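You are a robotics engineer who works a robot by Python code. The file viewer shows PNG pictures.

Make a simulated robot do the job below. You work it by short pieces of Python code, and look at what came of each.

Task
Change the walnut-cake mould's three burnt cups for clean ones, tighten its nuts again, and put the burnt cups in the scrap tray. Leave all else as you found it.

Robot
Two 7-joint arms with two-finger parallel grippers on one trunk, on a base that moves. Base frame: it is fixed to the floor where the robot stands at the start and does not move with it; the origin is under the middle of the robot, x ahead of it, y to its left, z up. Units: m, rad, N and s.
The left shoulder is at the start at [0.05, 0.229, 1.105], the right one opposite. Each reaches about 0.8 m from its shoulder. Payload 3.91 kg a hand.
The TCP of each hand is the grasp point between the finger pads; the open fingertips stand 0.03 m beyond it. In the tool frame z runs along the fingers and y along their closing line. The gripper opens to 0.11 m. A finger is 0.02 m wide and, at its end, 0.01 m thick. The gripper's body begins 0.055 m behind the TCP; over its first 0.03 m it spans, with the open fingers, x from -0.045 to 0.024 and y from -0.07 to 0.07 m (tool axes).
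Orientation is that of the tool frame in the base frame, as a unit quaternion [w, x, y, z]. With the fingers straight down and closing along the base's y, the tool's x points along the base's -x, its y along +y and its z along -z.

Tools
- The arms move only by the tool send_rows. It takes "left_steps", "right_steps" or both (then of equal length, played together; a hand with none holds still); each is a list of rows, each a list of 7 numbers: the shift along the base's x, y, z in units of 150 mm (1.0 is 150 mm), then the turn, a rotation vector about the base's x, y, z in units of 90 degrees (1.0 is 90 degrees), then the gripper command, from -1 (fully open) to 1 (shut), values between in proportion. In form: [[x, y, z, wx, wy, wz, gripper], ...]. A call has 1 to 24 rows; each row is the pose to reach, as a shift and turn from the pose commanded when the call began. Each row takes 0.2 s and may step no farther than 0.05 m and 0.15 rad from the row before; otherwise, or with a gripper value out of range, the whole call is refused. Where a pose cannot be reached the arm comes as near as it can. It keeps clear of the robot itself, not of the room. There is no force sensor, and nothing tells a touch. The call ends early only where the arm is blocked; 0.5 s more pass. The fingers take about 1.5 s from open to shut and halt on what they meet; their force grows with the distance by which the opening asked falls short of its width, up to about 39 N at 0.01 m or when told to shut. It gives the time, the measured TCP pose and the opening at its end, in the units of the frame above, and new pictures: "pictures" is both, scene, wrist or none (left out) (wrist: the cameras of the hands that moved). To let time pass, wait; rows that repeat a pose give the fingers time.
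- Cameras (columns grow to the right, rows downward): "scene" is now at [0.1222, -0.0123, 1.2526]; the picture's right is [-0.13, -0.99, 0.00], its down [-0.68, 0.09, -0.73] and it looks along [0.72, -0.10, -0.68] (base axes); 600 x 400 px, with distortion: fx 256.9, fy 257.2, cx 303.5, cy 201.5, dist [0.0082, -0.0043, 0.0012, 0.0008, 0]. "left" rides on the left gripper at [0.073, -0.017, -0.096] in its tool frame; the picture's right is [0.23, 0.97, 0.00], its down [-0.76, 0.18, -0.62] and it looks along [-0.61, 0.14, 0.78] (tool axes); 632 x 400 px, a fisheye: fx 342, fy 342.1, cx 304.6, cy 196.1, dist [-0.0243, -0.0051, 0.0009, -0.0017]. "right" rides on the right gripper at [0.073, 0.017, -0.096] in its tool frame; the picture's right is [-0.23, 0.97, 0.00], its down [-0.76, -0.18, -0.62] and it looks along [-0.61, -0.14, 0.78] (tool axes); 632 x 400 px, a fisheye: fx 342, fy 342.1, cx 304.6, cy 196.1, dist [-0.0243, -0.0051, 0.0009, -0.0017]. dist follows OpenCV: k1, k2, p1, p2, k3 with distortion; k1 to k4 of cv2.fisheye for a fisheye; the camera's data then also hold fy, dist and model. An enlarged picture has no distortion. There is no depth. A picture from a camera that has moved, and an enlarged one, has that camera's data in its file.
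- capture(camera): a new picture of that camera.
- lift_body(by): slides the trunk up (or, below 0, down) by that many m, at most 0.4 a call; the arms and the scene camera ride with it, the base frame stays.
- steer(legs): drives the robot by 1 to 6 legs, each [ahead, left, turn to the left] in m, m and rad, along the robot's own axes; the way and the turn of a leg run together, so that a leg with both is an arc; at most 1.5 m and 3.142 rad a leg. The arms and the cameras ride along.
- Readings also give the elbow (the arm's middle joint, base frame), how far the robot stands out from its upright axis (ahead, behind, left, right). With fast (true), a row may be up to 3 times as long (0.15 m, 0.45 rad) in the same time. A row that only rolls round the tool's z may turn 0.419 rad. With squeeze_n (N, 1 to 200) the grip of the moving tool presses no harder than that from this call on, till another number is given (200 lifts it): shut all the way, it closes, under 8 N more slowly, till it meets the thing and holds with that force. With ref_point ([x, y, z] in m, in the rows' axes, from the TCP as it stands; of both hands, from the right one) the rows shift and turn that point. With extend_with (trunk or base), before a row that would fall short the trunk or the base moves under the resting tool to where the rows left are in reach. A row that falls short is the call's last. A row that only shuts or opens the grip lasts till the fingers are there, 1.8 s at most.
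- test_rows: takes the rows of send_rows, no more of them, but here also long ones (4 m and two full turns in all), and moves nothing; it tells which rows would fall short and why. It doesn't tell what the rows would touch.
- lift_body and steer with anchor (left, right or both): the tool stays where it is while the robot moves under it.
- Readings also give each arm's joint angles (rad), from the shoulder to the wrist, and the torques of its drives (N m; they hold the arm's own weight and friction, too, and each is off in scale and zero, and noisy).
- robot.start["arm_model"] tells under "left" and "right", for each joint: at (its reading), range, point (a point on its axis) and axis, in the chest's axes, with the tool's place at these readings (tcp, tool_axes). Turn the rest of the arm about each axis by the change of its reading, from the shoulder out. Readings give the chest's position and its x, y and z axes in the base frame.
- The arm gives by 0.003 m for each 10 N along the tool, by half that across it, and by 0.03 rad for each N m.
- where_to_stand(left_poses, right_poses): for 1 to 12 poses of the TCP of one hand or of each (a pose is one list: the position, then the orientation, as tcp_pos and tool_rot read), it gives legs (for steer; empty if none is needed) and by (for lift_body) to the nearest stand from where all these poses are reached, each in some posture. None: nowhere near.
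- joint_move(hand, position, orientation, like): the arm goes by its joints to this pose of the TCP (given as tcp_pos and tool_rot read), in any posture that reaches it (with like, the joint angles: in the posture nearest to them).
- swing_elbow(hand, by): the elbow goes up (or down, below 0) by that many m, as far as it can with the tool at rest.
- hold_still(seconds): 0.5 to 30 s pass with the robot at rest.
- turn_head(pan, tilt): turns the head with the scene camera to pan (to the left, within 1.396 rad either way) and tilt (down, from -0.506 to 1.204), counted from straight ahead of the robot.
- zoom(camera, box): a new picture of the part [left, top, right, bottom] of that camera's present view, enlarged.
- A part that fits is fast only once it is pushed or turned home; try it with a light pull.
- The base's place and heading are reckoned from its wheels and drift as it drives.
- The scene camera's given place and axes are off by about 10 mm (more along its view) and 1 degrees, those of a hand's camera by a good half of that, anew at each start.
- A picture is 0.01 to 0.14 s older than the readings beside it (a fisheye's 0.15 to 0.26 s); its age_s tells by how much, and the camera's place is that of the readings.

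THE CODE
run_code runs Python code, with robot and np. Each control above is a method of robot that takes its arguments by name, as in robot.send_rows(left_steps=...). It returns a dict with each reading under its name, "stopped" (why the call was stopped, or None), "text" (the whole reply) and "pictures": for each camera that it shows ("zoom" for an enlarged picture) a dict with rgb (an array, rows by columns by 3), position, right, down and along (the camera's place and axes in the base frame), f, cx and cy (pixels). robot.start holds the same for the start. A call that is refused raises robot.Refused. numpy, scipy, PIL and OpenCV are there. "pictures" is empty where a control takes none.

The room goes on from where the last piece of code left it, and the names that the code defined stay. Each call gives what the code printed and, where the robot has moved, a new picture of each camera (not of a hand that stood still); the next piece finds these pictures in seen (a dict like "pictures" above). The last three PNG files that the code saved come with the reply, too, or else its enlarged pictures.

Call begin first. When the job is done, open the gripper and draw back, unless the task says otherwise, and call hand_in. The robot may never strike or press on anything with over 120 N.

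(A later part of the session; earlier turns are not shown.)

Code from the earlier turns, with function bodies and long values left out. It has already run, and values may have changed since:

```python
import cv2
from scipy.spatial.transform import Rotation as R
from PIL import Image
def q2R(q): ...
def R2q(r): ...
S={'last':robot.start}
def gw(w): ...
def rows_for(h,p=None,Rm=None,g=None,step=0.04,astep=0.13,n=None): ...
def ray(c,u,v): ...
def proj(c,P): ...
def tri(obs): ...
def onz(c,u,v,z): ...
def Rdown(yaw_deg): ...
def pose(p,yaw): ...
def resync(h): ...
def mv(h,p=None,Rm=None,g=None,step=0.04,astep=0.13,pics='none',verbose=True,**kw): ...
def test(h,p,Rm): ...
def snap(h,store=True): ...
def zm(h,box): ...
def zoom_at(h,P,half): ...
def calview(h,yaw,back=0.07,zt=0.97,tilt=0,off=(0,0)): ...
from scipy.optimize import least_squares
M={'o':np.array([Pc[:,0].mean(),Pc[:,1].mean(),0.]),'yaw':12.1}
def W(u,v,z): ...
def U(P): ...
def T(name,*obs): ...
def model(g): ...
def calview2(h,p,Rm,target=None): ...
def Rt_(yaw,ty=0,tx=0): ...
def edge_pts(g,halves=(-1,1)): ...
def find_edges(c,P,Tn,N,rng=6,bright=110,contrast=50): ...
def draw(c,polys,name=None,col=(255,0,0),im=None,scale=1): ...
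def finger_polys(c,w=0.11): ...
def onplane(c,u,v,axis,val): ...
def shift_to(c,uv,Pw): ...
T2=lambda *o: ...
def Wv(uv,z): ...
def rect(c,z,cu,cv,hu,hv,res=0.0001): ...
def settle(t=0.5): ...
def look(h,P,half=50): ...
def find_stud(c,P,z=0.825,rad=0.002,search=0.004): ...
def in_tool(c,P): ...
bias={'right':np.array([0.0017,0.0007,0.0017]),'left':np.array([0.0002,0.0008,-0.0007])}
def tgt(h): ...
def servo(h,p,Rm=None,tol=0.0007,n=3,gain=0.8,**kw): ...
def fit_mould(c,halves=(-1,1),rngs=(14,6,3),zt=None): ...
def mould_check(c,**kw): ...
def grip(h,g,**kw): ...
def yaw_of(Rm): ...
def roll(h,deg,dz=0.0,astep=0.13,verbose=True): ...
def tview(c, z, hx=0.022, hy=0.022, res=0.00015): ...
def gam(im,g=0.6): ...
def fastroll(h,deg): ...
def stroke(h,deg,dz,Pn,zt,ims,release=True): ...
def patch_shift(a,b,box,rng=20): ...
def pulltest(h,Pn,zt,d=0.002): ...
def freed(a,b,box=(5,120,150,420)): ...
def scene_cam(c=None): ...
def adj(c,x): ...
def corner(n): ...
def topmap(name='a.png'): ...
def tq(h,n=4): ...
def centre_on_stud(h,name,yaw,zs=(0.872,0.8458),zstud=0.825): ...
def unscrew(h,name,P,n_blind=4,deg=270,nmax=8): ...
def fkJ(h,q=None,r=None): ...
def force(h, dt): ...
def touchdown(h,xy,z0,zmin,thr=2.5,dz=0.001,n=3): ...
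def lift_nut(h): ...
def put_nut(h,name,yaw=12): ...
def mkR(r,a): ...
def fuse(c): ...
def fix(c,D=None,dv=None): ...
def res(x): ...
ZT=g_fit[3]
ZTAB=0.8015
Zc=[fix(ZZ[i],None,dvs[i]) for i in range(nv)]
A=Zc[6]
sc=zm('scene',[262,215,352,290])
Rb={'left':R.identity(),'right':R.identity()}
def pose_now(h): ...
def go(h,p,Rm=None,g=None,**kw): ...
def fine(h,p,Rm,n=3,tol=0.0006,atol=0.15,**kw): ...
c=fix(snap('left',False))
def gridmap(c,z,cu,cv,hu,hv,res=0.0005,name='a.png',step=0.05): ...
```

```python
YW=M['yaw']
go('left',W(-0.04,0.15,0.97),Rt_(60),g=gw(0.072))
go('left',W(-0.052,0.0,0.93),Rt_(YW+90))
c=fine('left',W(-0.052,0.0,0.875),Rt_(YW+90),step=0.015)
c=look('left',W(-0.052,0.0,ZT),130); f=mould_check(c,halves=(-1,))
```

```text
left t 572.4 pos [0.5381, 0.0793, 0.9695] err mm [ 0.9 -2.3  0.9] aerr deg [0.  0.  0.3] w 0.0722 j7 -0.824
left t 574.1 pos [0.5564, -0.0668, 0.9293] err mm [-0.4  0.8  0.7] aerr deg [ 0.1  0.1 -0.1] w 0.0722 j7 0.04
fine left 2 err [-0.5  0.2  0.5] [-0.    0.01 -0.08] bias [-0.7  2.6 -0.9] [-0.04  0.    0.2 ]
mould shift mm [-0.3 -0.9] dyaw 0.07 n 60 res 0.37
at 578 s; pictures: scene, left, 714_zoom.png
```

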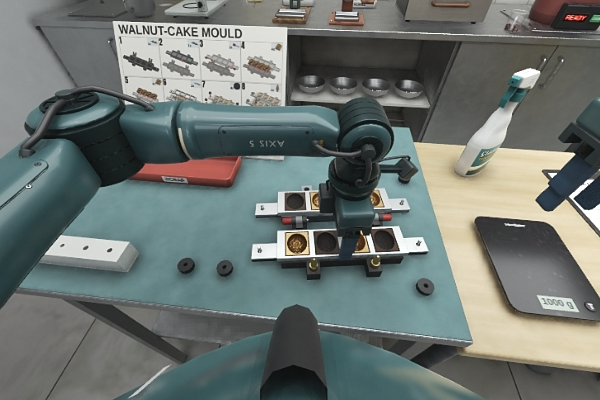

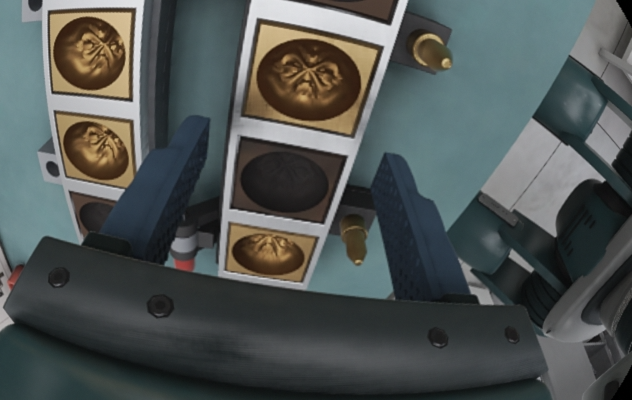

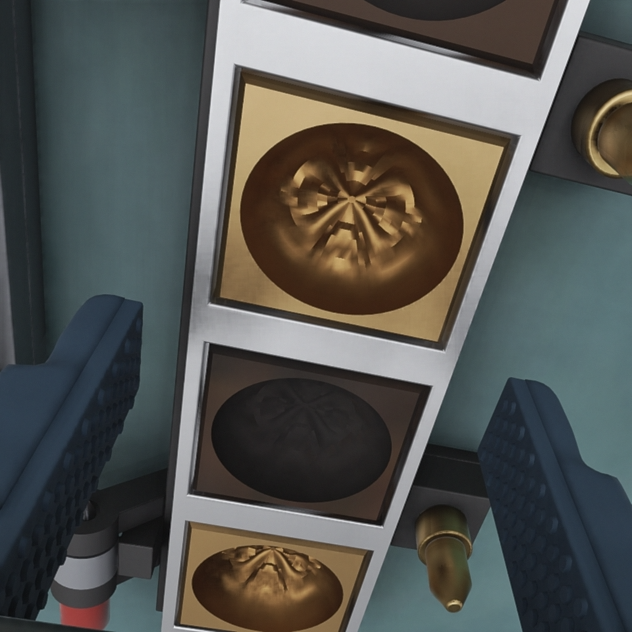

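```python
pg=W(-0.0523,-0.0003,0.8535)
c=fine('left',pg,Rt_(YW+90),step=0.006,n=2)
t0=tq('left',5)
grip('left',1.0); t1=tq('left',5); print(np.round(force('left',t1-t0),1))
cA=look('left',W(-0.052,0.0,ZT),130); f=mould_check(cA,halves=(-1,))
for dz in(0.001,0.002,0.004,0.007):
    go('left',pg+[0,0,dz],verbose=False); print(dz,np.round(force('left',tq('left',3)-t0),1),S['last']['left_width'])
cB=look('left',W(-0.052,0.0,ZT),130)
sc=zm('scene',[240,180,440,300])
```

```text
fine left 2 err [-0.9 -0.9  0. ] [ 0.07  0.08 -0.07] bias [-0.3  1.6 -1.3] [-0.13 -0.04  0.01]
grip left w 0.0587 pos [0.5543, -0.0686, 0.8544] 
[ 0.   0.  -0.2]
mould shift mm [-1.3 -0.3] dyaw 0.19 n 48 res 0.87
0.001 [ 0.2 -0.1 -2.4] 0.0587
0.002 [ 0.1  0.  -1.9] 0.0587
0.004 [ 0.  -0.  -1.8] 0.0587
0.007 [ 0.2 -0.  -2.1] 0.0587
at 591 s; pictures: scene, left, 737_zoom.png, 755_zoom.png, 756_zoom.png
```

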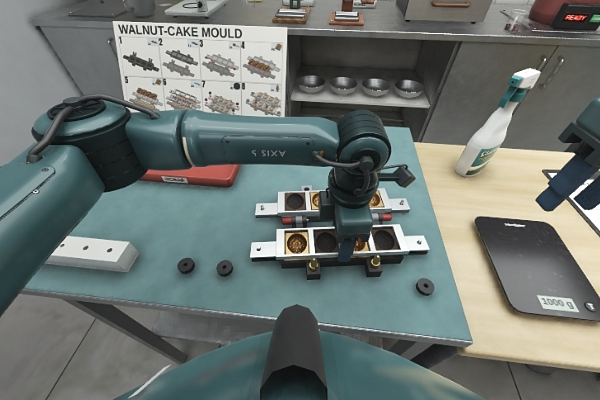

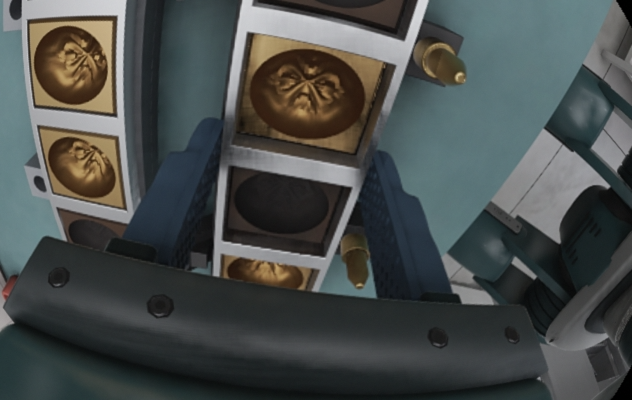

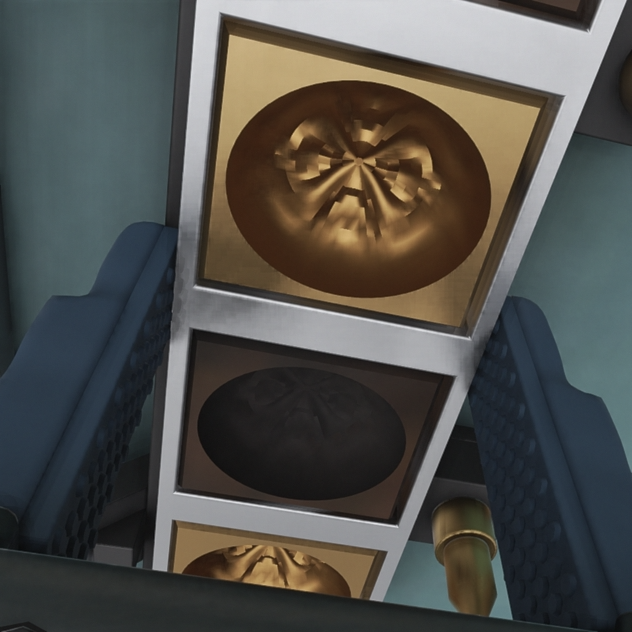

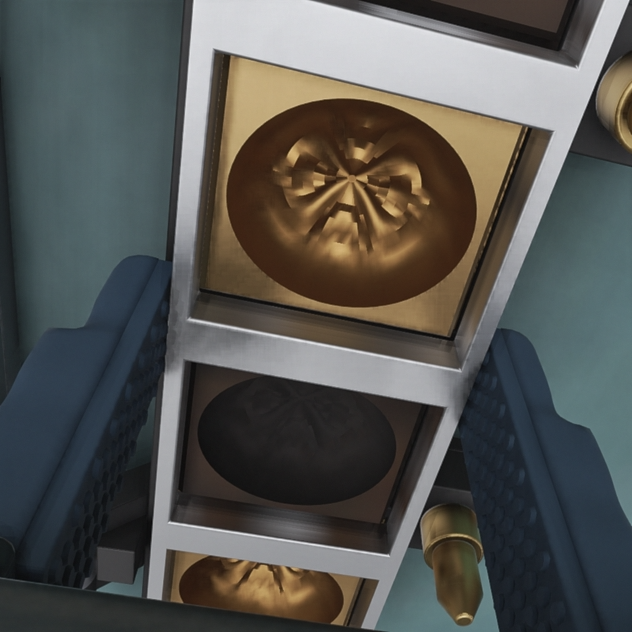

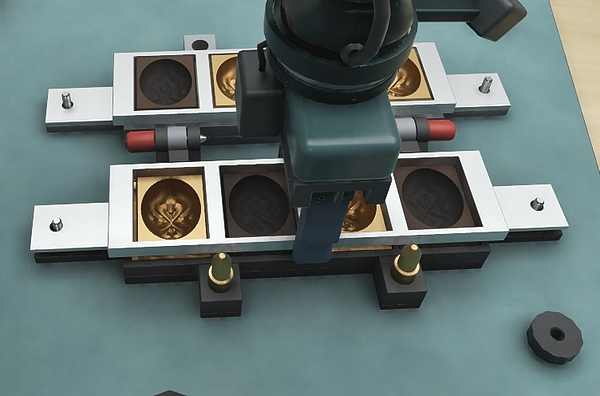

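```python
frameref={'N':dict(pg=pg.copy(),cA=cA)}
go('left',pg+[0,0,0.013],step=0.003); print(np.round(force('left',tq('left',3)-t0),1))
go('left',pg+[0,0,0.02],step=0.003); settle(); frameref['N']['c20']=look('left',W(-0.052,0.0,ZT+0.01),130)
go('left',pg+[0,0,0.075],step=0.01)
FS=(0.08,0.37)
go('left',W(0.0,0.18,0.93),step=0.025)
go('left',W(*FS,0.92),step=0.025)
go('left',W(*FS,0.87),step=0.012)
```

```text
left t 592.0 pos [0.5549, -0.0683, 0.8672] err mm [-0.2 -1.5  2. ] aerr deg [ 0.2  0.1 -0.2] w 0.0587 j7 0.042
[ 0.   0.1 -1.8]
left t 593.8 pos [0.5545, -0.0679, 0.8738] err mm [-0.6 -1.1  1.6] aerr deg [ 0.1  0.  -0.1] w 0.0587 j7 0.045
left t 595.9 pos [0.5543, -0.0673, 0.9288] err mm [-0.8 -0.5  1.6] aerr deg [ 0.2  0.1 -0.1] w 0.0587 j7 0.047
left t 598.0 pos [0.5686, 0.1213, 0.928] err mm [ 0.1  0.9 -0.7] aerr deg [ 0.1  0.2 -0.1] w 0.0587 j7 -0.262
left t 600.4 pos [0.6062, 0.3221, 0.9217] err mm [-0.8 -0.9  3. ] aerr deg [ 0.2  0.1 -0.1] w 0.0587 j7 -0.869
left t 601.7 pos [0.6057, 0.3215, 0.8704] err mm [-1.3 -1.5  1.7] aerr deg [ 0.2  0.1 -0.1] w 0.0587 j7 -0.873
at 602 s; pictures: scene, left, 765_zoom.png
```

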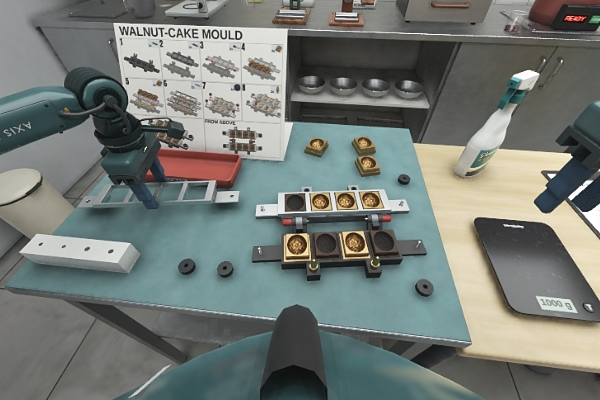

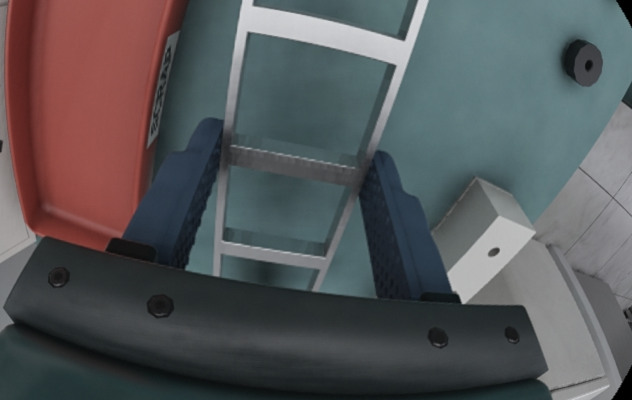

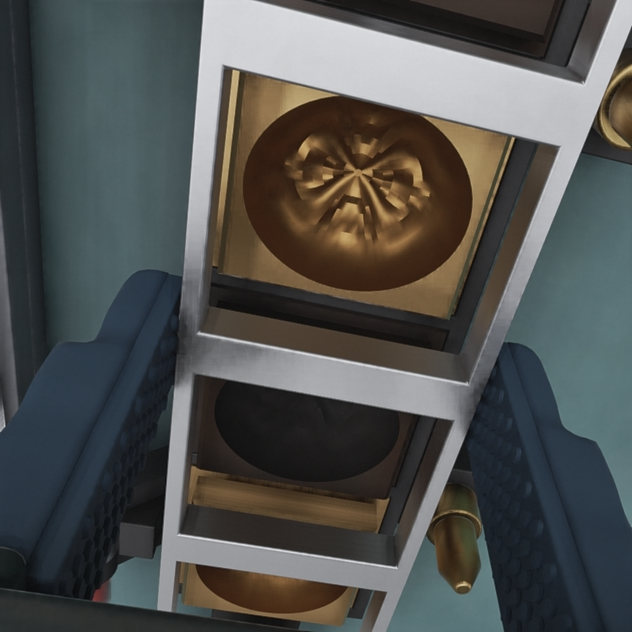

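```python
z,F=touchdown('left',W(*FS,0)[:2],0.851,0.842,thr=3.0)
frameref['N']['ztab']=z
go('left',W(*FS,z+0.0007),verbose=False); grip('left',gw(0.072))
go('left',W(*FS,0.94),step=0.015)
go('left',W(-0.02,0.15,0.95))
go('left',W(-0.04,0.03,0.90),Rt_(YW+90),g=gw(0.09)); settle()
h1=look('left',W(-0.03,0.07,0.825),80)
go('left',W(-0.04,-0.12,0.90)); settle()
h2=look('left',W(-0.03,-0.08,0.825),80)
Image.fromarray(np.hstack([gam(h1['rgb']),gam(h2['rgb'])])).save('a.png')
Image.fromarray(gam(zm('scene',[250,200,370,290])['rgb'],0.7)).save('b.png')
```

```text
touchdown [(850.0, [0.0, 0.1, -0.0]), (849.0, [0.0, 0.0, 0.1]), (848.0, [-0.0, 0.0, 0.3]), (847.0, [0.0, 0.1, 0.2]), (846.0, [0.0, 0.0, 0.2]), (845.0, [-0.1, 0.1, 0.3]), (844.0, [0.1, 0.3, 2.7]), (843.0, [-0.0, 0.4, 4.4])]
grip left w 0.0729 pos [0.6087, 0.3203, 0.8441] 
left t 618.5 pos [0.6061, 0.3204, 0.9404] err mm [-0.9 -2.6  1.7] aerr deg [ 0.1  0.  -0.1] w 0.0729 j7 -0.866
left t 620.4 pos [0.5546, 0.0868, 0.9511] err mm [-0.7 -0.1  2.4] aerr deg [0.3 0.1 0.1] w 0.0729 j7 -0.152
left t 621.7 pos [0.5619, -0.035, 0.9022] err mm [ 1.1 -0.4  3.5] aerr deg [0.3 0.1 0.1] w 0.0894 j7 0.002
left t 623.4 pos [0.592, -0.1817, 0.8996] err mm [-0.2 -0.4  0.9] aerr deg [0.4 0.1 0. ] w 0.0894 j7 -0.106
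at 624 s; pictures: scene, left, a.png, b.png
```

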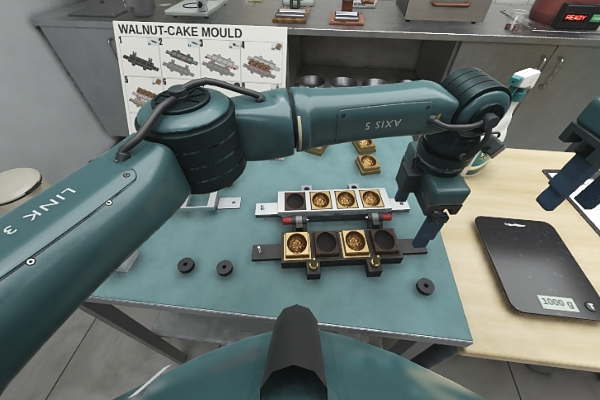

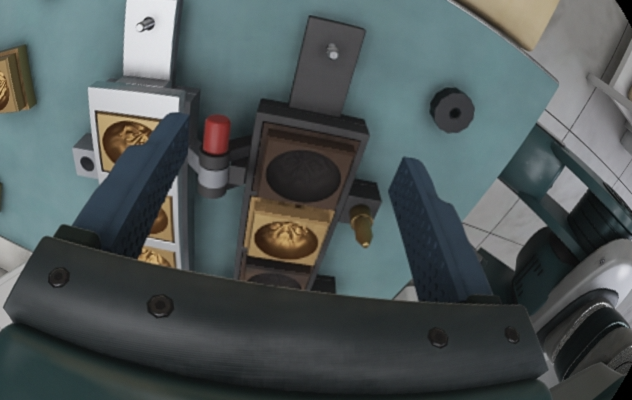

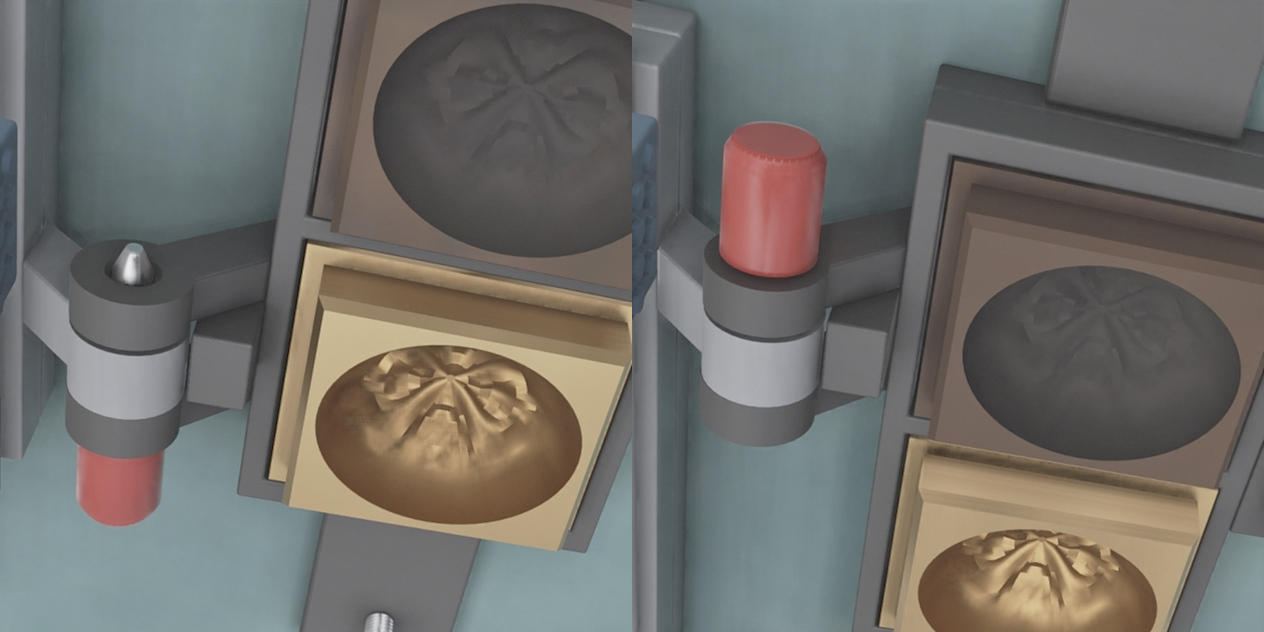

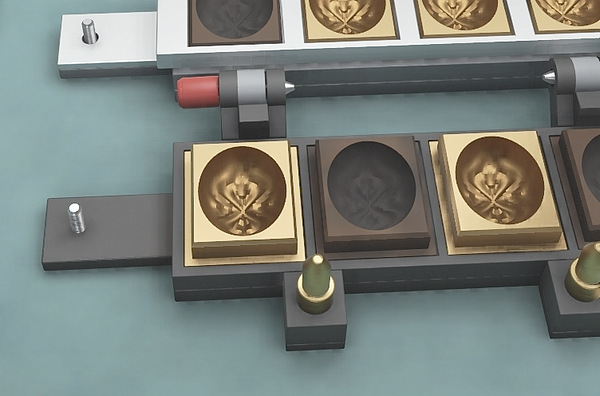

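```python
B=Zc[18]
for a,b in[((194,334),(161,349)),((253,343),(158,368)),((245,408),(128,364)),((187,398),(133,345)),((134,246),(193,330))]:
    print(T2((h1,*a),(B,*b)))
# knuckle width at its axis height
for uv in[(69,275),(193,290)]: print(np.round(U(onz(h1,*uv,0.832))*1000,1))
for nm,cc,pts,z in[('cuptop h1',h1,[(324,307),(289,507),(559,548)],0.832),('cuptop h2',h2,[(339,229),(302,428),(583,483)],0.832),('pocket h2',h2,[(321,155),(282,416),(276,433)],0.8205),('rim h2',h2,[(294,122)],0.8205),('rim h1',h1,[(238,493),(585,551)],0.8205)]:
    print(nm,[np.round(U(onz(cc,*uv,z))*1000,1).tolist() for uv in pts])
```

```text
(array([ -9.9,  67.4, 837.4]), [0.2, 0.2])
(array([-18.5,  68.1, 835.9]), [0.2, 0.2])
(array([-19. ,  80.5, 836.3]), [0.0, 0.0])
(array([-10.1,  78.5, 838.8]), [0.1, 0.1])
(array([3.000e-01, 5.570e+01, 8.351e+02]), [0.4, 0.4])
[  9.6  65.  832. ]
[ -8.6  63.5 832. ]
cuptop h1 [[-28.2, 62.1, 832.0], [-28.5, 103.3, 832.0], [-76.1, 102.3, 832.0]]
cuptop h2 [[-28.6, -101.7, 832.0], [-28.3, -64.5, 832.0], [-75.8, -63.3, 832.0]]
pocket h2 [[-24.0, -106.9, 820.5], [-24.6, -57.1, 820.5], [-24.1, -53.2, 820.5]]
rim h2 [[-19.5, -111.1, 820.5]]
rim h1 [[-19.1, 112.4, 820.5], [-84.6, 112.2, 820.5]]
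at 624 s; pictures: none, as the robot has not moved
```

```python
a=gridmap(Zc[17],0.833,-0.01,0.08,0.04,0.04,0.00015,None,0.01)
b=gridmap(Zc[18],0.833,-0.01,0.08,0.04,0.04,0.00015,None,0.01)
d=gridmap(h2,0.833,-0.01,-0.08,0.04,0.04,0.00015,None,0.01)
Image.fromarray(np.hstack([a,b,d])).save('a.png')
```

```text
at 624 s; pictures: a.png
```

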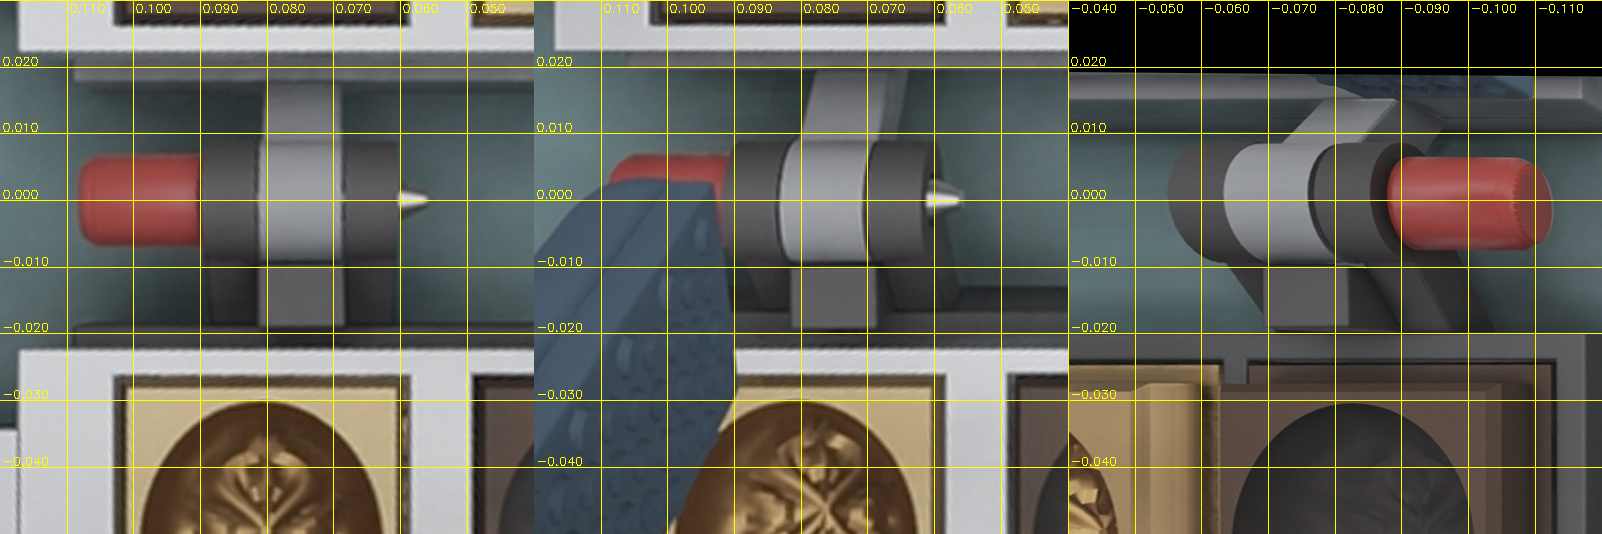

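```python
go('left',W(-0.052,0.027,0.90),Rt_(YW+90),g=gw(0.058))
c=fine('left',W(-0.052,0.027,0.868),Rt_(YW+90),step=0.012)
c=look('left',W(-0.052,0.027,0.83),90)
a=gridmap(c,0.832,-0.052,0.027,0.04,0.04,0.00015,None,0.01)
Image.fromarray(a).save('a.png')
print(U(c['tcp']))
```

```text
left t 625.1 pos [0.5502, -0.0435, 0.9005] err mm [ 0.5 -3.4  1.8] aerr deg [ 0.1 -0.1 -0.1] w 0.0577 j7 0.047
fine left 3 err [-1.   0.  -0.6] [ 0.13  0.01 -0.11] bias [-0.4  1.9 -1.6] [-0.01  0.06  0.01]
[-0.05301779  0.02723802  0.86737887]
at 630 s; pictures: scene, left, a.png
```

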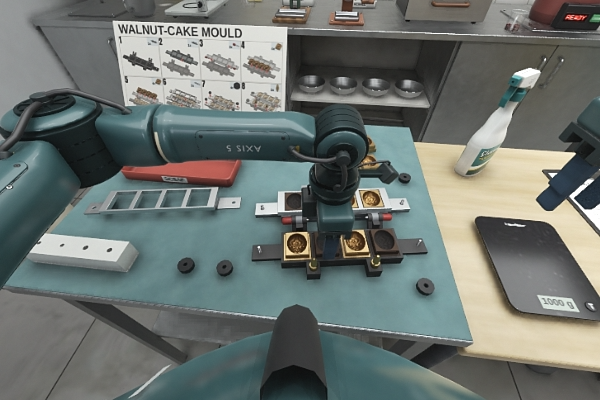

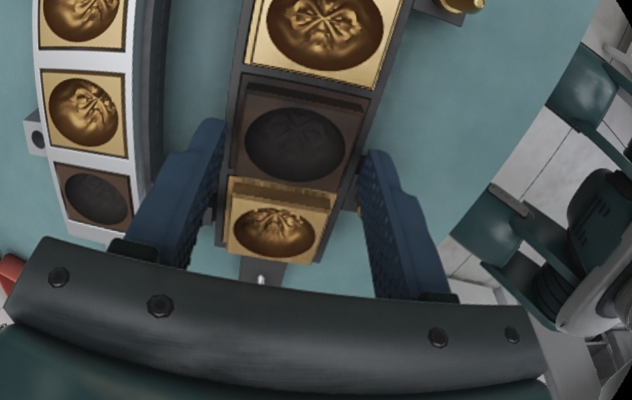

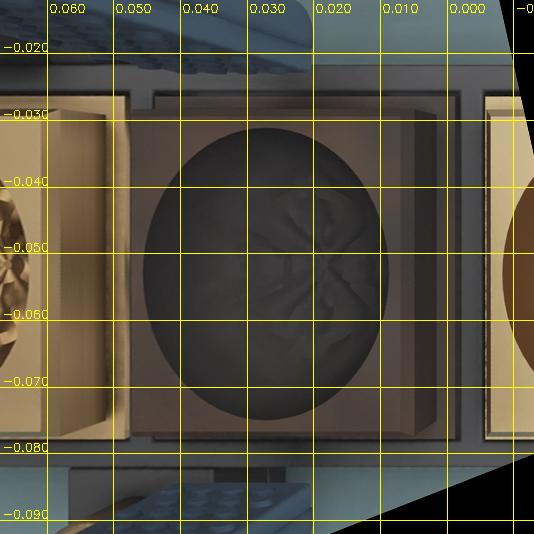

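```python
xy=W(-0.0522,0.027,0)[:2]
z,F=touchdown('left',xy,0.855,0.848,thr=2.0)
zg=z+0.0015; print(zg)
go('left',[xy[0],xy[1],zg]); t0=tq('left',5); print(pose_now('left')['tcp'])
grip('left',1.0); print(np.round(force('left',tq('left',3)-t0),1))
for dz in(0.001,0.003,0.006):
    go('left',[xy[0],xy[1],zg+dz],verbose=False); print(dz,np.round(force('left',tq('left',3)-t0),1),S['last']['left_width'])
c=look('left',W(-0.052,0.027,0.83),100)
```

```text
touchdown [(854.0, [-0.0, -0.0, 0.1]), (853.0, [0.0, 0.0, 0.1]), (852.0, [0.2, -0.8, 2.2])]
0.8534999999999999
left t 637.3 pos [0.5493, -0.0409, 0.8525] err mm [-0.1 -1.1  0.6] aerr deg [ 0.2  0.1 -0.1] w 0.0577 j7 0.045
[ 0.54928643 -0.0416336   0.85264899]
grip left w 0.0497 pos [0.5497, -0.0411, 0.8527] 
[ 0.2 -0.  -0. ]
0.001 [ 0.  -0.  -1.3] 0.0497
0.003 [-0.  -0.1 -1.1] 0.0497
0.006 [-0.1 -0.1 -0.9] 0.0497
at 645 s; pictures: scene, left, 883_zoom.png
```

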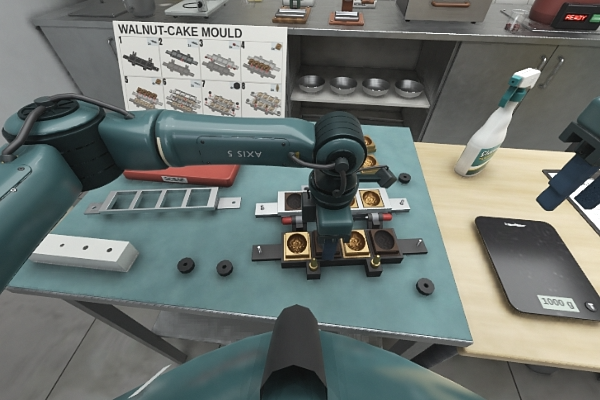

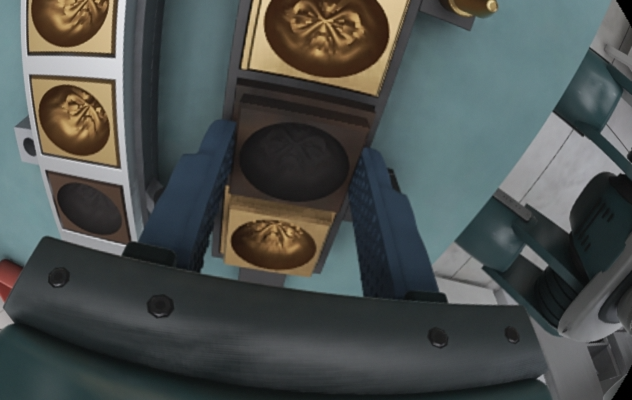

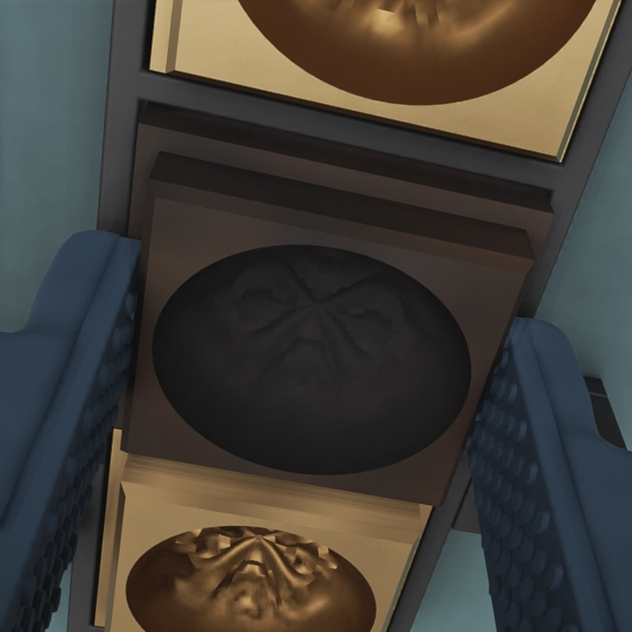

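```python
BS=[(-0.012,0.345),(-0.012,0.280),(-0.012,0.215)]
burnt=[]
def stage_burnt(h,k,voff=0.0):
    p=tgt(h); go(h,p+[0,0,0.01],step=0.004,verbose=False); go(h,[p[0],p[1],0.925],step=0.015,verbose=False)
    Pd=W(BS[k][0],BS[k][1]+voff,0.925); go(h,Pd,step=0.03)
    z,F=touchdown(h,Pd[:2],0.849,0.841,thr=2.5)
    go(h,[Pd[0],Pd[1],z+0.0007],verbose=False); grip(h,gw(0.058)); go(h,Pd,step=0.015)
    burnt.append((BS[k],voff,z))
stage_burnt('left',0)
go('left',W(-0.052,-0.098,0.925),Rt_(YW+90),g=gw(0.056))
c=fine('left',W(-0.0522,-0.098,0.876),Rt_(YW+90),step=0.012)
c=look('left',W(-0.045,-0.08,0.83),100)
Image.fromarray(gridmap(c,0.832,-0.042,-0.081,0.05,0.04,0.00015,None,0.01)).save('a.png')
print(U(c['tcp']))
```

```text
left t 649.9 pos [0.5223, 0.2767, 0.9247] err mm [ 0.1 -2.9  1.3] aerr deg [ 0.2 -0.  -0.2] w 0.0497 j7 -0.613
touchdown [(848.0, [-0.0, 0.0, 0.1]), (847.0, [0.0, -0.0, -0.1]), (846.0, [-0.0, 0.1, -0.4]), (845.0, [0.0, 0.0, 0.0]), (844.0, [0.1, -0.0, -0.1]), (843.0, [0.1, 0.0, 0.0]), (842.0, [0.2, 0.2, 2.8])]
grip left w 0.0577 pos [0.5213, 0.278, 0.8433] 
left t 666.8 pos [0.5209, 0.2786, 0.9259] err mm [-1.3 -1.   2.5] aerr deg [ 0.1 -0.1 -0.1] w 0.0577 j7 -0.613
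left t 669.6 pos [0.5742, -0.1633, 0.9259] err mm [-1.5 -1.3  2.5] aerr deg [0.1 0.2 0.1] w 0.0553 j7 -0.021
fine left 0 err [ 0.5 -0.2  0.6] [0.04 0.13 0.09] bias [-0.4  1.9 -1.6] [-0.01  0.06  0.01]
[-0.05171564 -0.09829572  0.87655619]
at 672 s; pictures: scene, left, a.png
```

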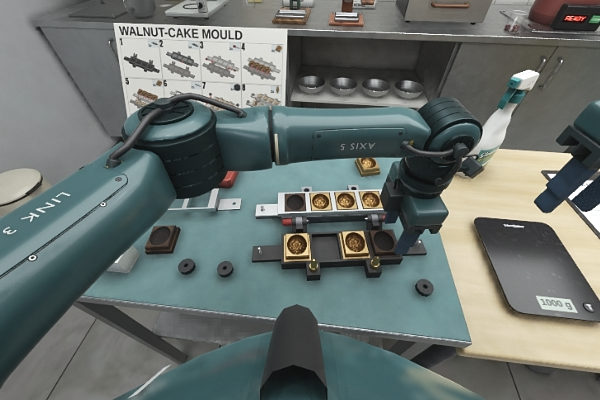

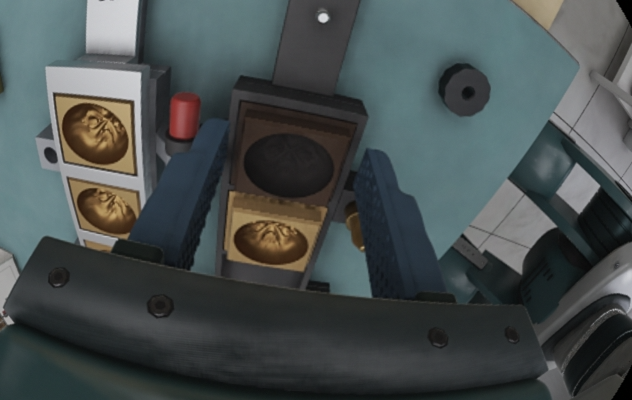

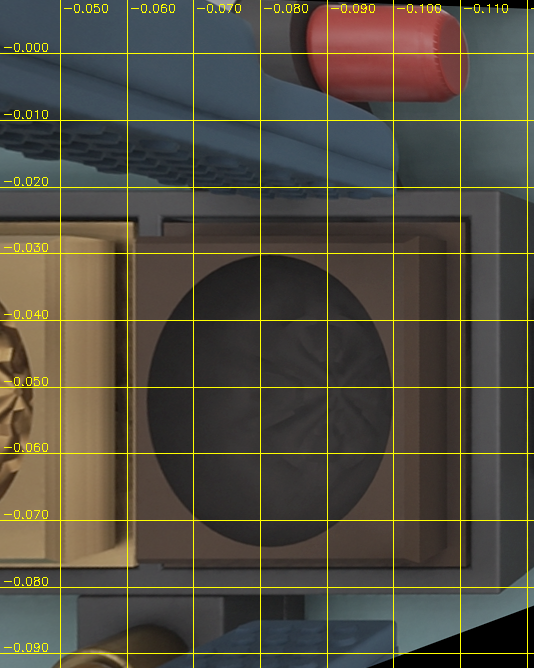

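```python
xy=W(-0.0524,-0.098,0)[:2]
z,F=touchdown('left',xy,0.870,0.856,thr=1.5,dz=0.002)
if F[2]<1.5:
    z,F=touchdown('left',xy,0.854,0.848,thr=2.0)
print(z,F,U(pose_now('left')['tcp']))
c=look('left',W(-0.040,-0.09,0.83),100)
```

```text
touchdown [(868.0, [-0.0, -0.1, 0.2]), (866.0, [0.0, -0.0, 0.1]), (864.0, [-0.0, -0.1, 0.1]), (862.0, [0.1, 0.0, -0.0]), (860.0, [0.0, 0.0, -0.3]), (858.0, [0.1, -0.1, -0.1]), (856.0, [-0.1, 0.3, 0.7])]
touchdown [(853.0, [0.3, -1.0, 2.1])]
0.853 [ 0.29951221 -0.97086114  2.10868473] [-0.05281112 -0.09783233  0.85514863]
at 688 s; pictures: scene, left, 981_zoom.png
```

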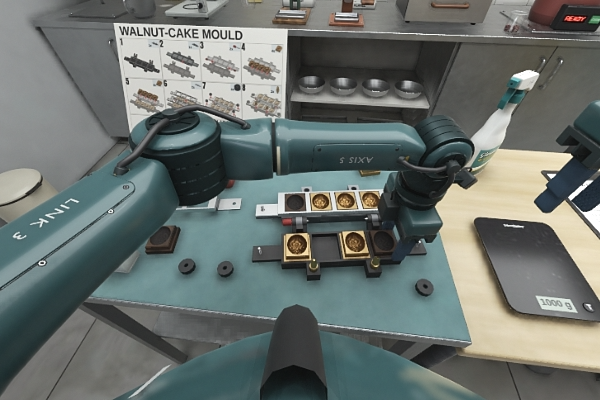

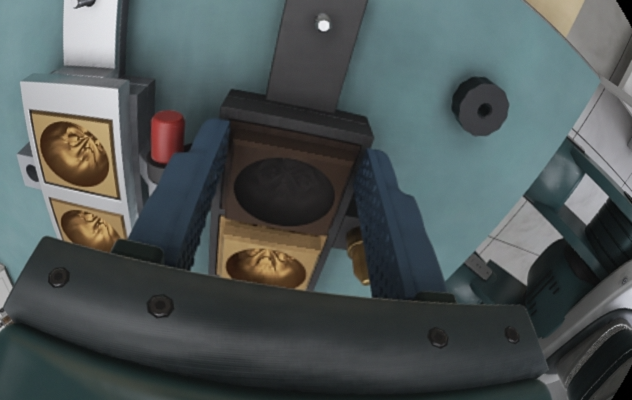

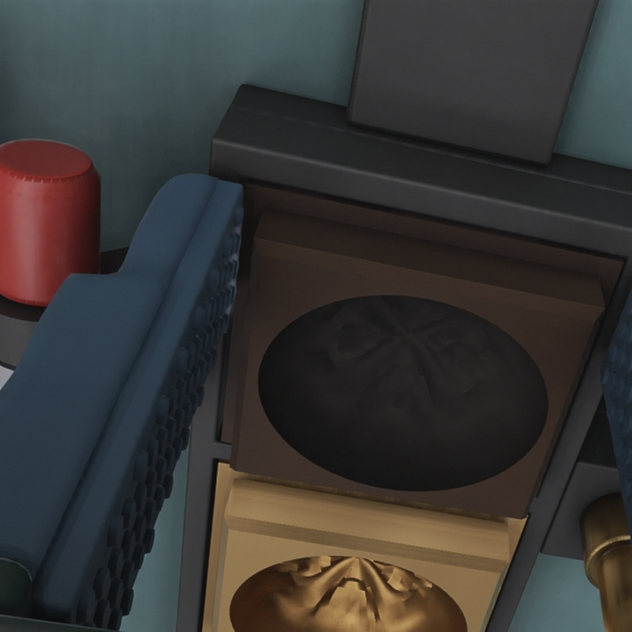

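```python
go('left',[xy[0],xy[1],0.857])
grip('left',gw(0.0518))
z,F=touchdown('left',xy,0.855,0.848,thr=2.0)
print(z,F,U(pose_now('left')['tcp']))
```

```text
left t 688.7 pos [0.5747, -0.1631, 0.8569] err mm [-0.6 -1.   1.5] aerr deg [-0.1  0.   0.1] w 0.0557 j7 -0.028
grip left w 0.0515 pos [0.5746, -0.1632, 0.857] 
touchdown [(854.0, [-0.0, 0.0, 0.1]), (853.0, [0.2, 0.1, 2.3])]
0.853 [0.15987469 0.13357924 2.31536081] [-0.05253582 -0.09758619  0.85423701]
at 694 s; pictures: scene, left
```

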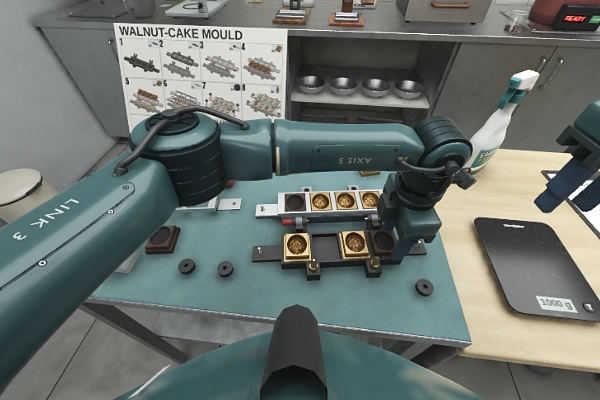

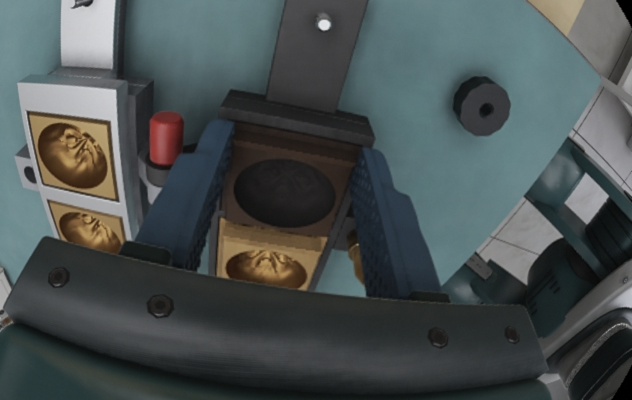

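```python
zg=z+0.0012
go('left',[xy[0],xy[1],zg]); t0=tq('left',5)
grip('left',1.0); print(np.round(force('left',tq('left',3)-t0),1))
for dz in(0.001,0.003,0.006,0.012):
    go('left',[xy[0],xy[1],zg+dz],step=0.003,verbose=False); print(dz,np.round(force('left',tq('left',3)-t0),1),S['last']['left_width'])
c=look('left',W(-0.052,-0.085,0.84),100)
Image.fromarray(gam(zm('scene',[340,200,445,280])['rgb'],0.7)).save('b.png')
Image.fromarray(gam(c['rgb'],0.7)).save('a.png')
```

```text
left t 694.6 pos [0.5755, -0.1631, 0.8547] err mm [ 0.2 -1.   2.1] aerr deg [ 0.1 -0.1  0.1] w 0.0517 j7 -0.024
grip left w 0.0492 pos [0.5763, -0.1631, 0.8547] 
[1.  0.2 0. ]
0.001 [-1.2 -0.  -1.7] 0.0492
0.003 [ 0.5  0.1 -1.9] 0.0492
0.006 [ 0.6  0.2 -2.1] 0.0492
0.012 [-2.1 -0.4 -0.9] 0.0492
at 704 s; pictures: scene, left, b.png, a.png
```

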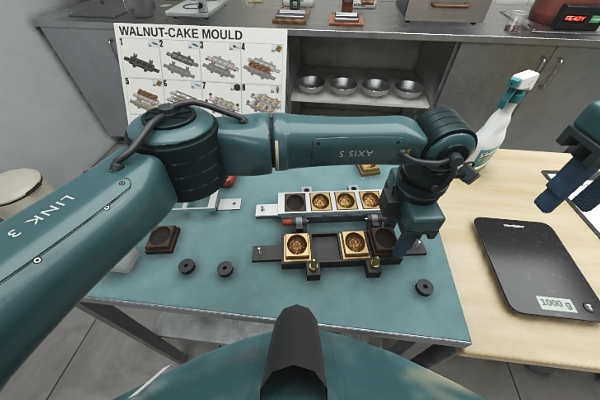

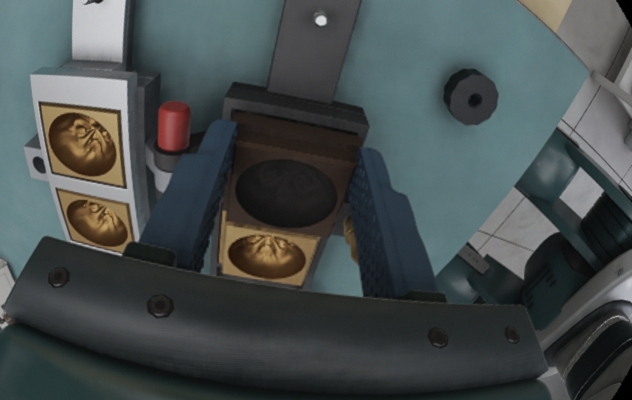

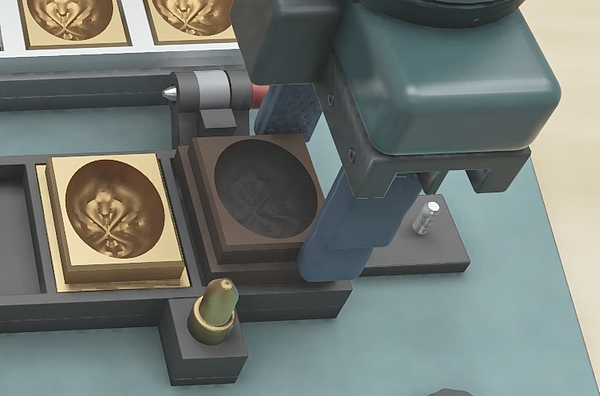

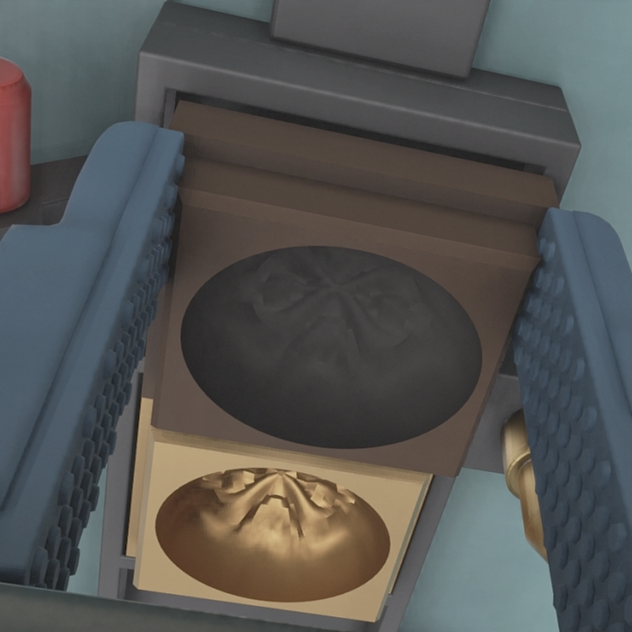

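```python
go('left',[xy[0]-0.0004,xy[1],zg+0.016],step=0.002,verbose=False); print(np.round(force('left',tq('left',3)-t0),1))
stage_burnt('left',1,voff=-0.017)
go('left',W(-0.02,0.25,1.0),Rt_(60))
go('left',[0.48,0.27,1.03],Rt_(20))
go('right',W(-0.052,-0.12,0.97),Rt_(YW-90),g=gw(0.10))
go('right',W(-0.052,0.0,0.93),Rt_(YW-90)); settle()
p1=look('right',W(-0.052,0.027,0.82),90); p2=look('right',W(-0.052,-0.081,0.82),70)
a=gridmap(p1,0.8205,-0.052,0.027,0.04,0.04,0.000125,None,0.01); b=gridmap(p2,0.8205,-0.052,-0.081,0.04,0.04,0.000125,None,0.01)
Image.fromarray(gam(np.hstack([a,b]),0.7)).save('a.png')
```

```text
[-2.1 -0.3 -1.1]
left t 711.1 pos [0.5393, 0.1966, 0.9248] err mm [-0.  -2.8  1.4] aerr deg [-0.1  0.   0.1] w 0.0492 j7 -0.389
touchdown [(848.0, [0.0, 0.0, 0.0]), (847.0, [-0.2, 0.1, 0.6]), (846.0, [-0.0, -0.1, 0.1]), (845.0, [-0.2, 0.1, 1.0]), (844.0, [-0.0, 0.2, 1.1]), (843.0, [-0.6, 0.6, 5.5])]
grip left w 0.0585 pos [0.5394, 0.1983, 0.8421] 
left t 726.0 pos [0.5384, 0.1982, 0.9247] err mm [-0.9 -1.2  1.3] aerr deg [ 0.1 -0.1 -0.3] w 0.0585 j7 -0.396
left t 727.6 pos [0.5348, 0.1843, 0.9998] err mm [ 0.6 -0.7  1.4] aerr deg [ 0.1 -0.2 -0.2] w 0.0585 j7 -1.075
left t 729.3 pos [0.4792, 0.2695, 1.0289] err mm [-0.4 -2.4  0.5] aerr deg [-0.1 -0.2 -0.1] w 0.0585 j7 -1.943
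right t 732.3 pos [0.58, -0.1866, 0.97] err mm [-2.3 -1.6 -1.7] aerr deg [-0.1 -0.3 -0.3] w 0.0997 j7 -0.471
right t 733.7 pos [0.5558, -0.0655, 0.9315] err mm [-1.4  2.2 -0.2] aerr deg [-0.2 -0.3 -0.1] w 0.0997 j7 -0.197
at 734 s; pictures: scene, right, left, a.png
```

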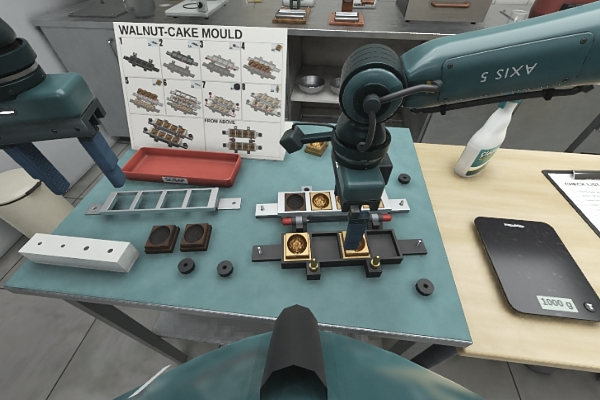

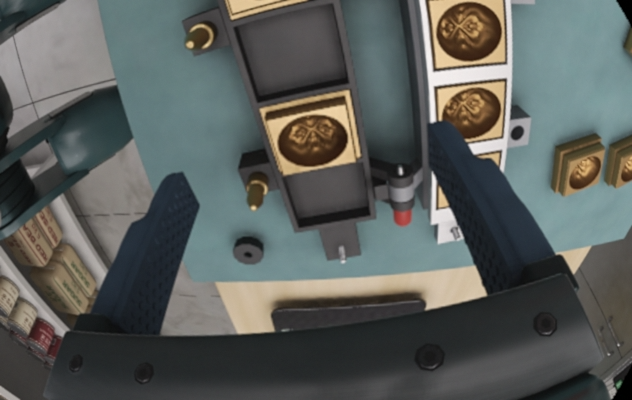

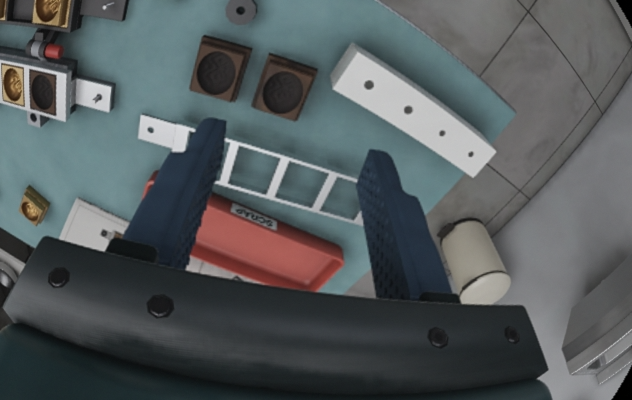

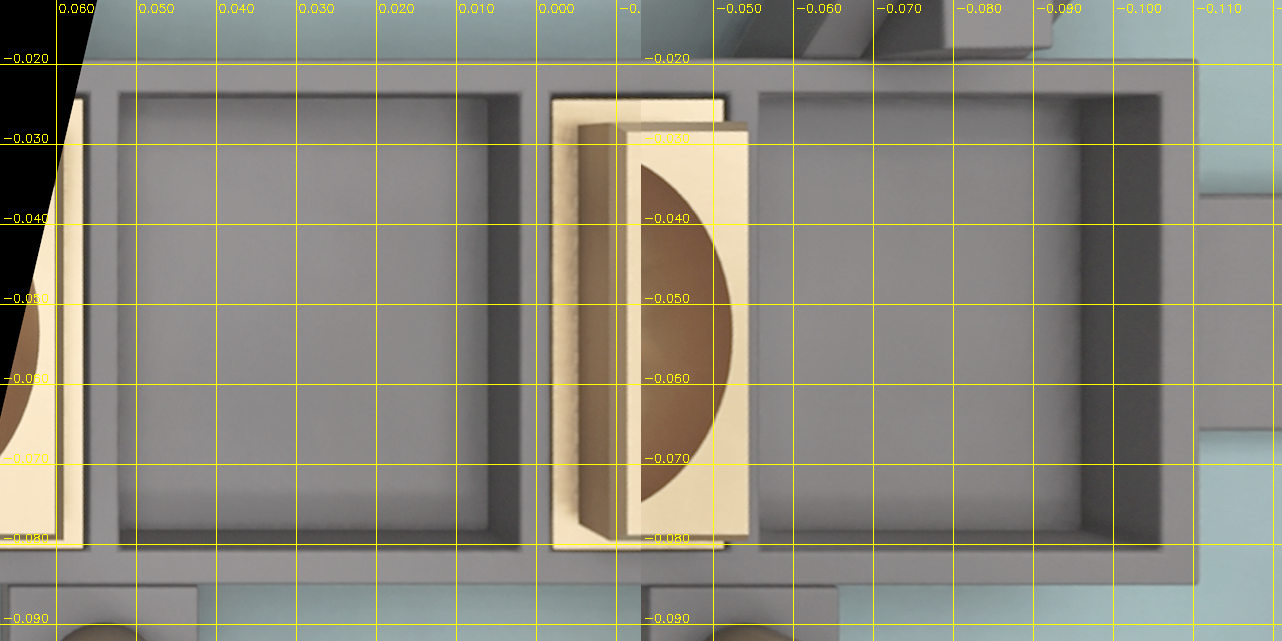

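```python
CUP=dict(ea=0.0219,eb=0.0183,ta=0.0238,tb=0.0204)
def cup_pts(x,y,yaw,z,d=None):
    d=CUP if d is None else d
    P=[];Tn=[];N=[]
    for t in np.linspace(0,2*np.pi,48,endpoint=False):
        P.append([d['ea']*np.cos(t),d['eb']*np.sin(t),0]); tt=np.array([-d['ea']*np.sin(t),d['eb']*np.cos(t),0]); tt/=np.linalg.norm(tt); Tn.append(tt); N.append([tt[1],-tt[0],0])
    for e in(-1,1):
        for t in np.linspace(-0.9,0.9,10):
            P.append([e*d['ta'],t*d['tb'],0]); Tn.append([0,1,0]); N.append([e,0,0])
            P.append([t*d['ta'],e*d['tb'],0]); Tn.append([1,0,0]); N.append([0,e,0])
    Rz=R.from_euler('z',yaw); return Rz.apply(P)+[x,y,z],Rz.apply(Tn),Rz.apply(N)
def find_any(c,P,Tn,N,rng,sign=None,thr=2.0):
    im=cv2.GaussianBlur(np.sqrt(c['rgb'].astype(np.float32))*16,(0,0),0.9)
    uv=proj(c,P); t=proj(c,P+Tn*1e-3)-uv; t/=np.linalg.norm(t,axis=1)[:,None]
    n=np.stack([t[:,1],-t[:,0]],1); dn=((proj(c,P+N*1e-3)-uv)*n).sum(1); n*=np.sign(dn)[:,None]
    out=[]; H,Wd=im.shape[:2]
    for i in range(len(P)):
        r_=max(2.0,rng*1000*abs(dn[i])); ss=np.arange(-r_-2,r_+2.01,0.25)
        if not(r_+5<uv[i,0]<Wd-r_-5 and r_+5<uv[i,1]<H-r_-5): continue
        q=(uv[i]+ss[None,:,None]*n[i]+np.array([-2,0,2.])[:,None,None]*t[i]).astype(np.float32)
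        pr=cv2.remap(im,q[...,0],q[...,1],cv2.INTER_LINEAR).mean(0); d=np.gradient(pr,0.25,axis=0)
        m=np.linalg.norm(d,axis=1)/1.7
        if sign is not None and sign[i]!=0: m=m*(d.sum(1)*sign[i]>0)
        m2=m.copy(); m2[:8]=0; m2[-8:]=0; j=int(np.argmax(m2))
        if m2[j]<thr or j<=8 or j>=len(ss)-9: continue
        w=m[j-5:j+6]**2; out.append((i,uv[i]+(ss[j-5:j+6]*w).sum()/w.sum()*n[i],n[i]))
    return out
def fit_cup(c,x,y,yaw,z,rngs=(0.004,0.002,0.001,0.0006),free=(),show=None):
    g=dict(x=x,y=y,yaw=np.radians(yaw),z=z,**CUP); keys=['x','y','yaw']+list(free)
    sign=np.r_[np.ones(48),np.zeros(40)]
    for k,rng in enumerate(rngs):
        P,Tn,N=cup_pts(g['x'],g['y'],g['yaw'],g['z'],g); e=find_any(c,P,Tn,N,rng,sign)
        if k<2: e=[a for a in e if a[0]<48]
        idx=np.array([a[0] for a in e]); q=np.array([a[1] for a in e]); n=np.array([a[2] for a in e])
        ks=keys if k>0 else keys[:2]
        def res(v):
            gg=dict(g); gg.update(zip(ks,v)); return ((proj(c,cup_pts(gg['x'],gg['y'],gg['yaw'],gg['z'],gg)[0][idx])-q)*n).sum(1)
        s=least_squares(res,[g[a] for a in ks],loss='cauchy',x_scale=[0.02 if a=='yaw' else 0.001 for a in ks]); g.update(zip(ks,s.x))
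    g['yawd']=np.degrees(g['yaw']); g['n']=len(e); g['res']=float(np.median(np.abs(s.fun))); g['P']=np.array([g['x'],g['y'],g['z']])
    if show:
        P=cup_pts(g['x'],g['y'],g['yaw'],g['z'],g)[0]; draw(c,[[p] for p in P],show)
    return g
def pc(g): print('cup',np.round(g['P']*1000,1),'uv',np.round(U(g['P'])[:2]*1000,1),'yaw',round(g['yawd'],2),'n',g['n'],'res',round(g['res'],2),{k:round(g[k]*1000,2) for k in CUP})
ZCT=0.8235
c3=np.array([0.8115,-0.1222])
go('right',[0.70,-0.10,0.93],Rt_(-70.4),g=gw(0.07))
go('right',[c3[0],c3[1],0.90],Rt_(-70.4)); settle()
c=look('right',[*c3,ZCT],80); g=fit_cup(c,*c3,19.6,ZCT,free=('ea','eb','ta','tb'),show='a.png'); pc(g)
print(S['last']['right_joint angles'],S['last']['right_elbow'],S['last']['chest position'])
```

```text
right t 735.5 pos [0.7001, -0.1007, 0.9315] err mm [-1.5 -1.1 -0.2] aerr deg [ 0.1  0.1 -0.1] w 0.0698 j7 -0.813
right t 736.5 pos [0.8103, -0.12, 0.9023] err mm [-2.8  1.8  0.6] aerr deg [ 0.1 -0.1 -0.1] w 0.0698 j7 -1.227
cup [ 812.5 -121.6  823.5] uv [ 188. -106.] yaw 19.41 n 86 res 0.06 {'ea': np.float64(21.73), 'eb': np.float64(18.28), 'ta': np.float64(23.57), 'tb': np.float64(20.11)}
[1.703, 0.298, -1.892, 0.852, -1.288, 1.443, -1.222] [0.5654, -0.2947, 1.1236] [0.1693, -0.0584, 1.0907]
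at 737 s; pictures: scene, right, a.png
```

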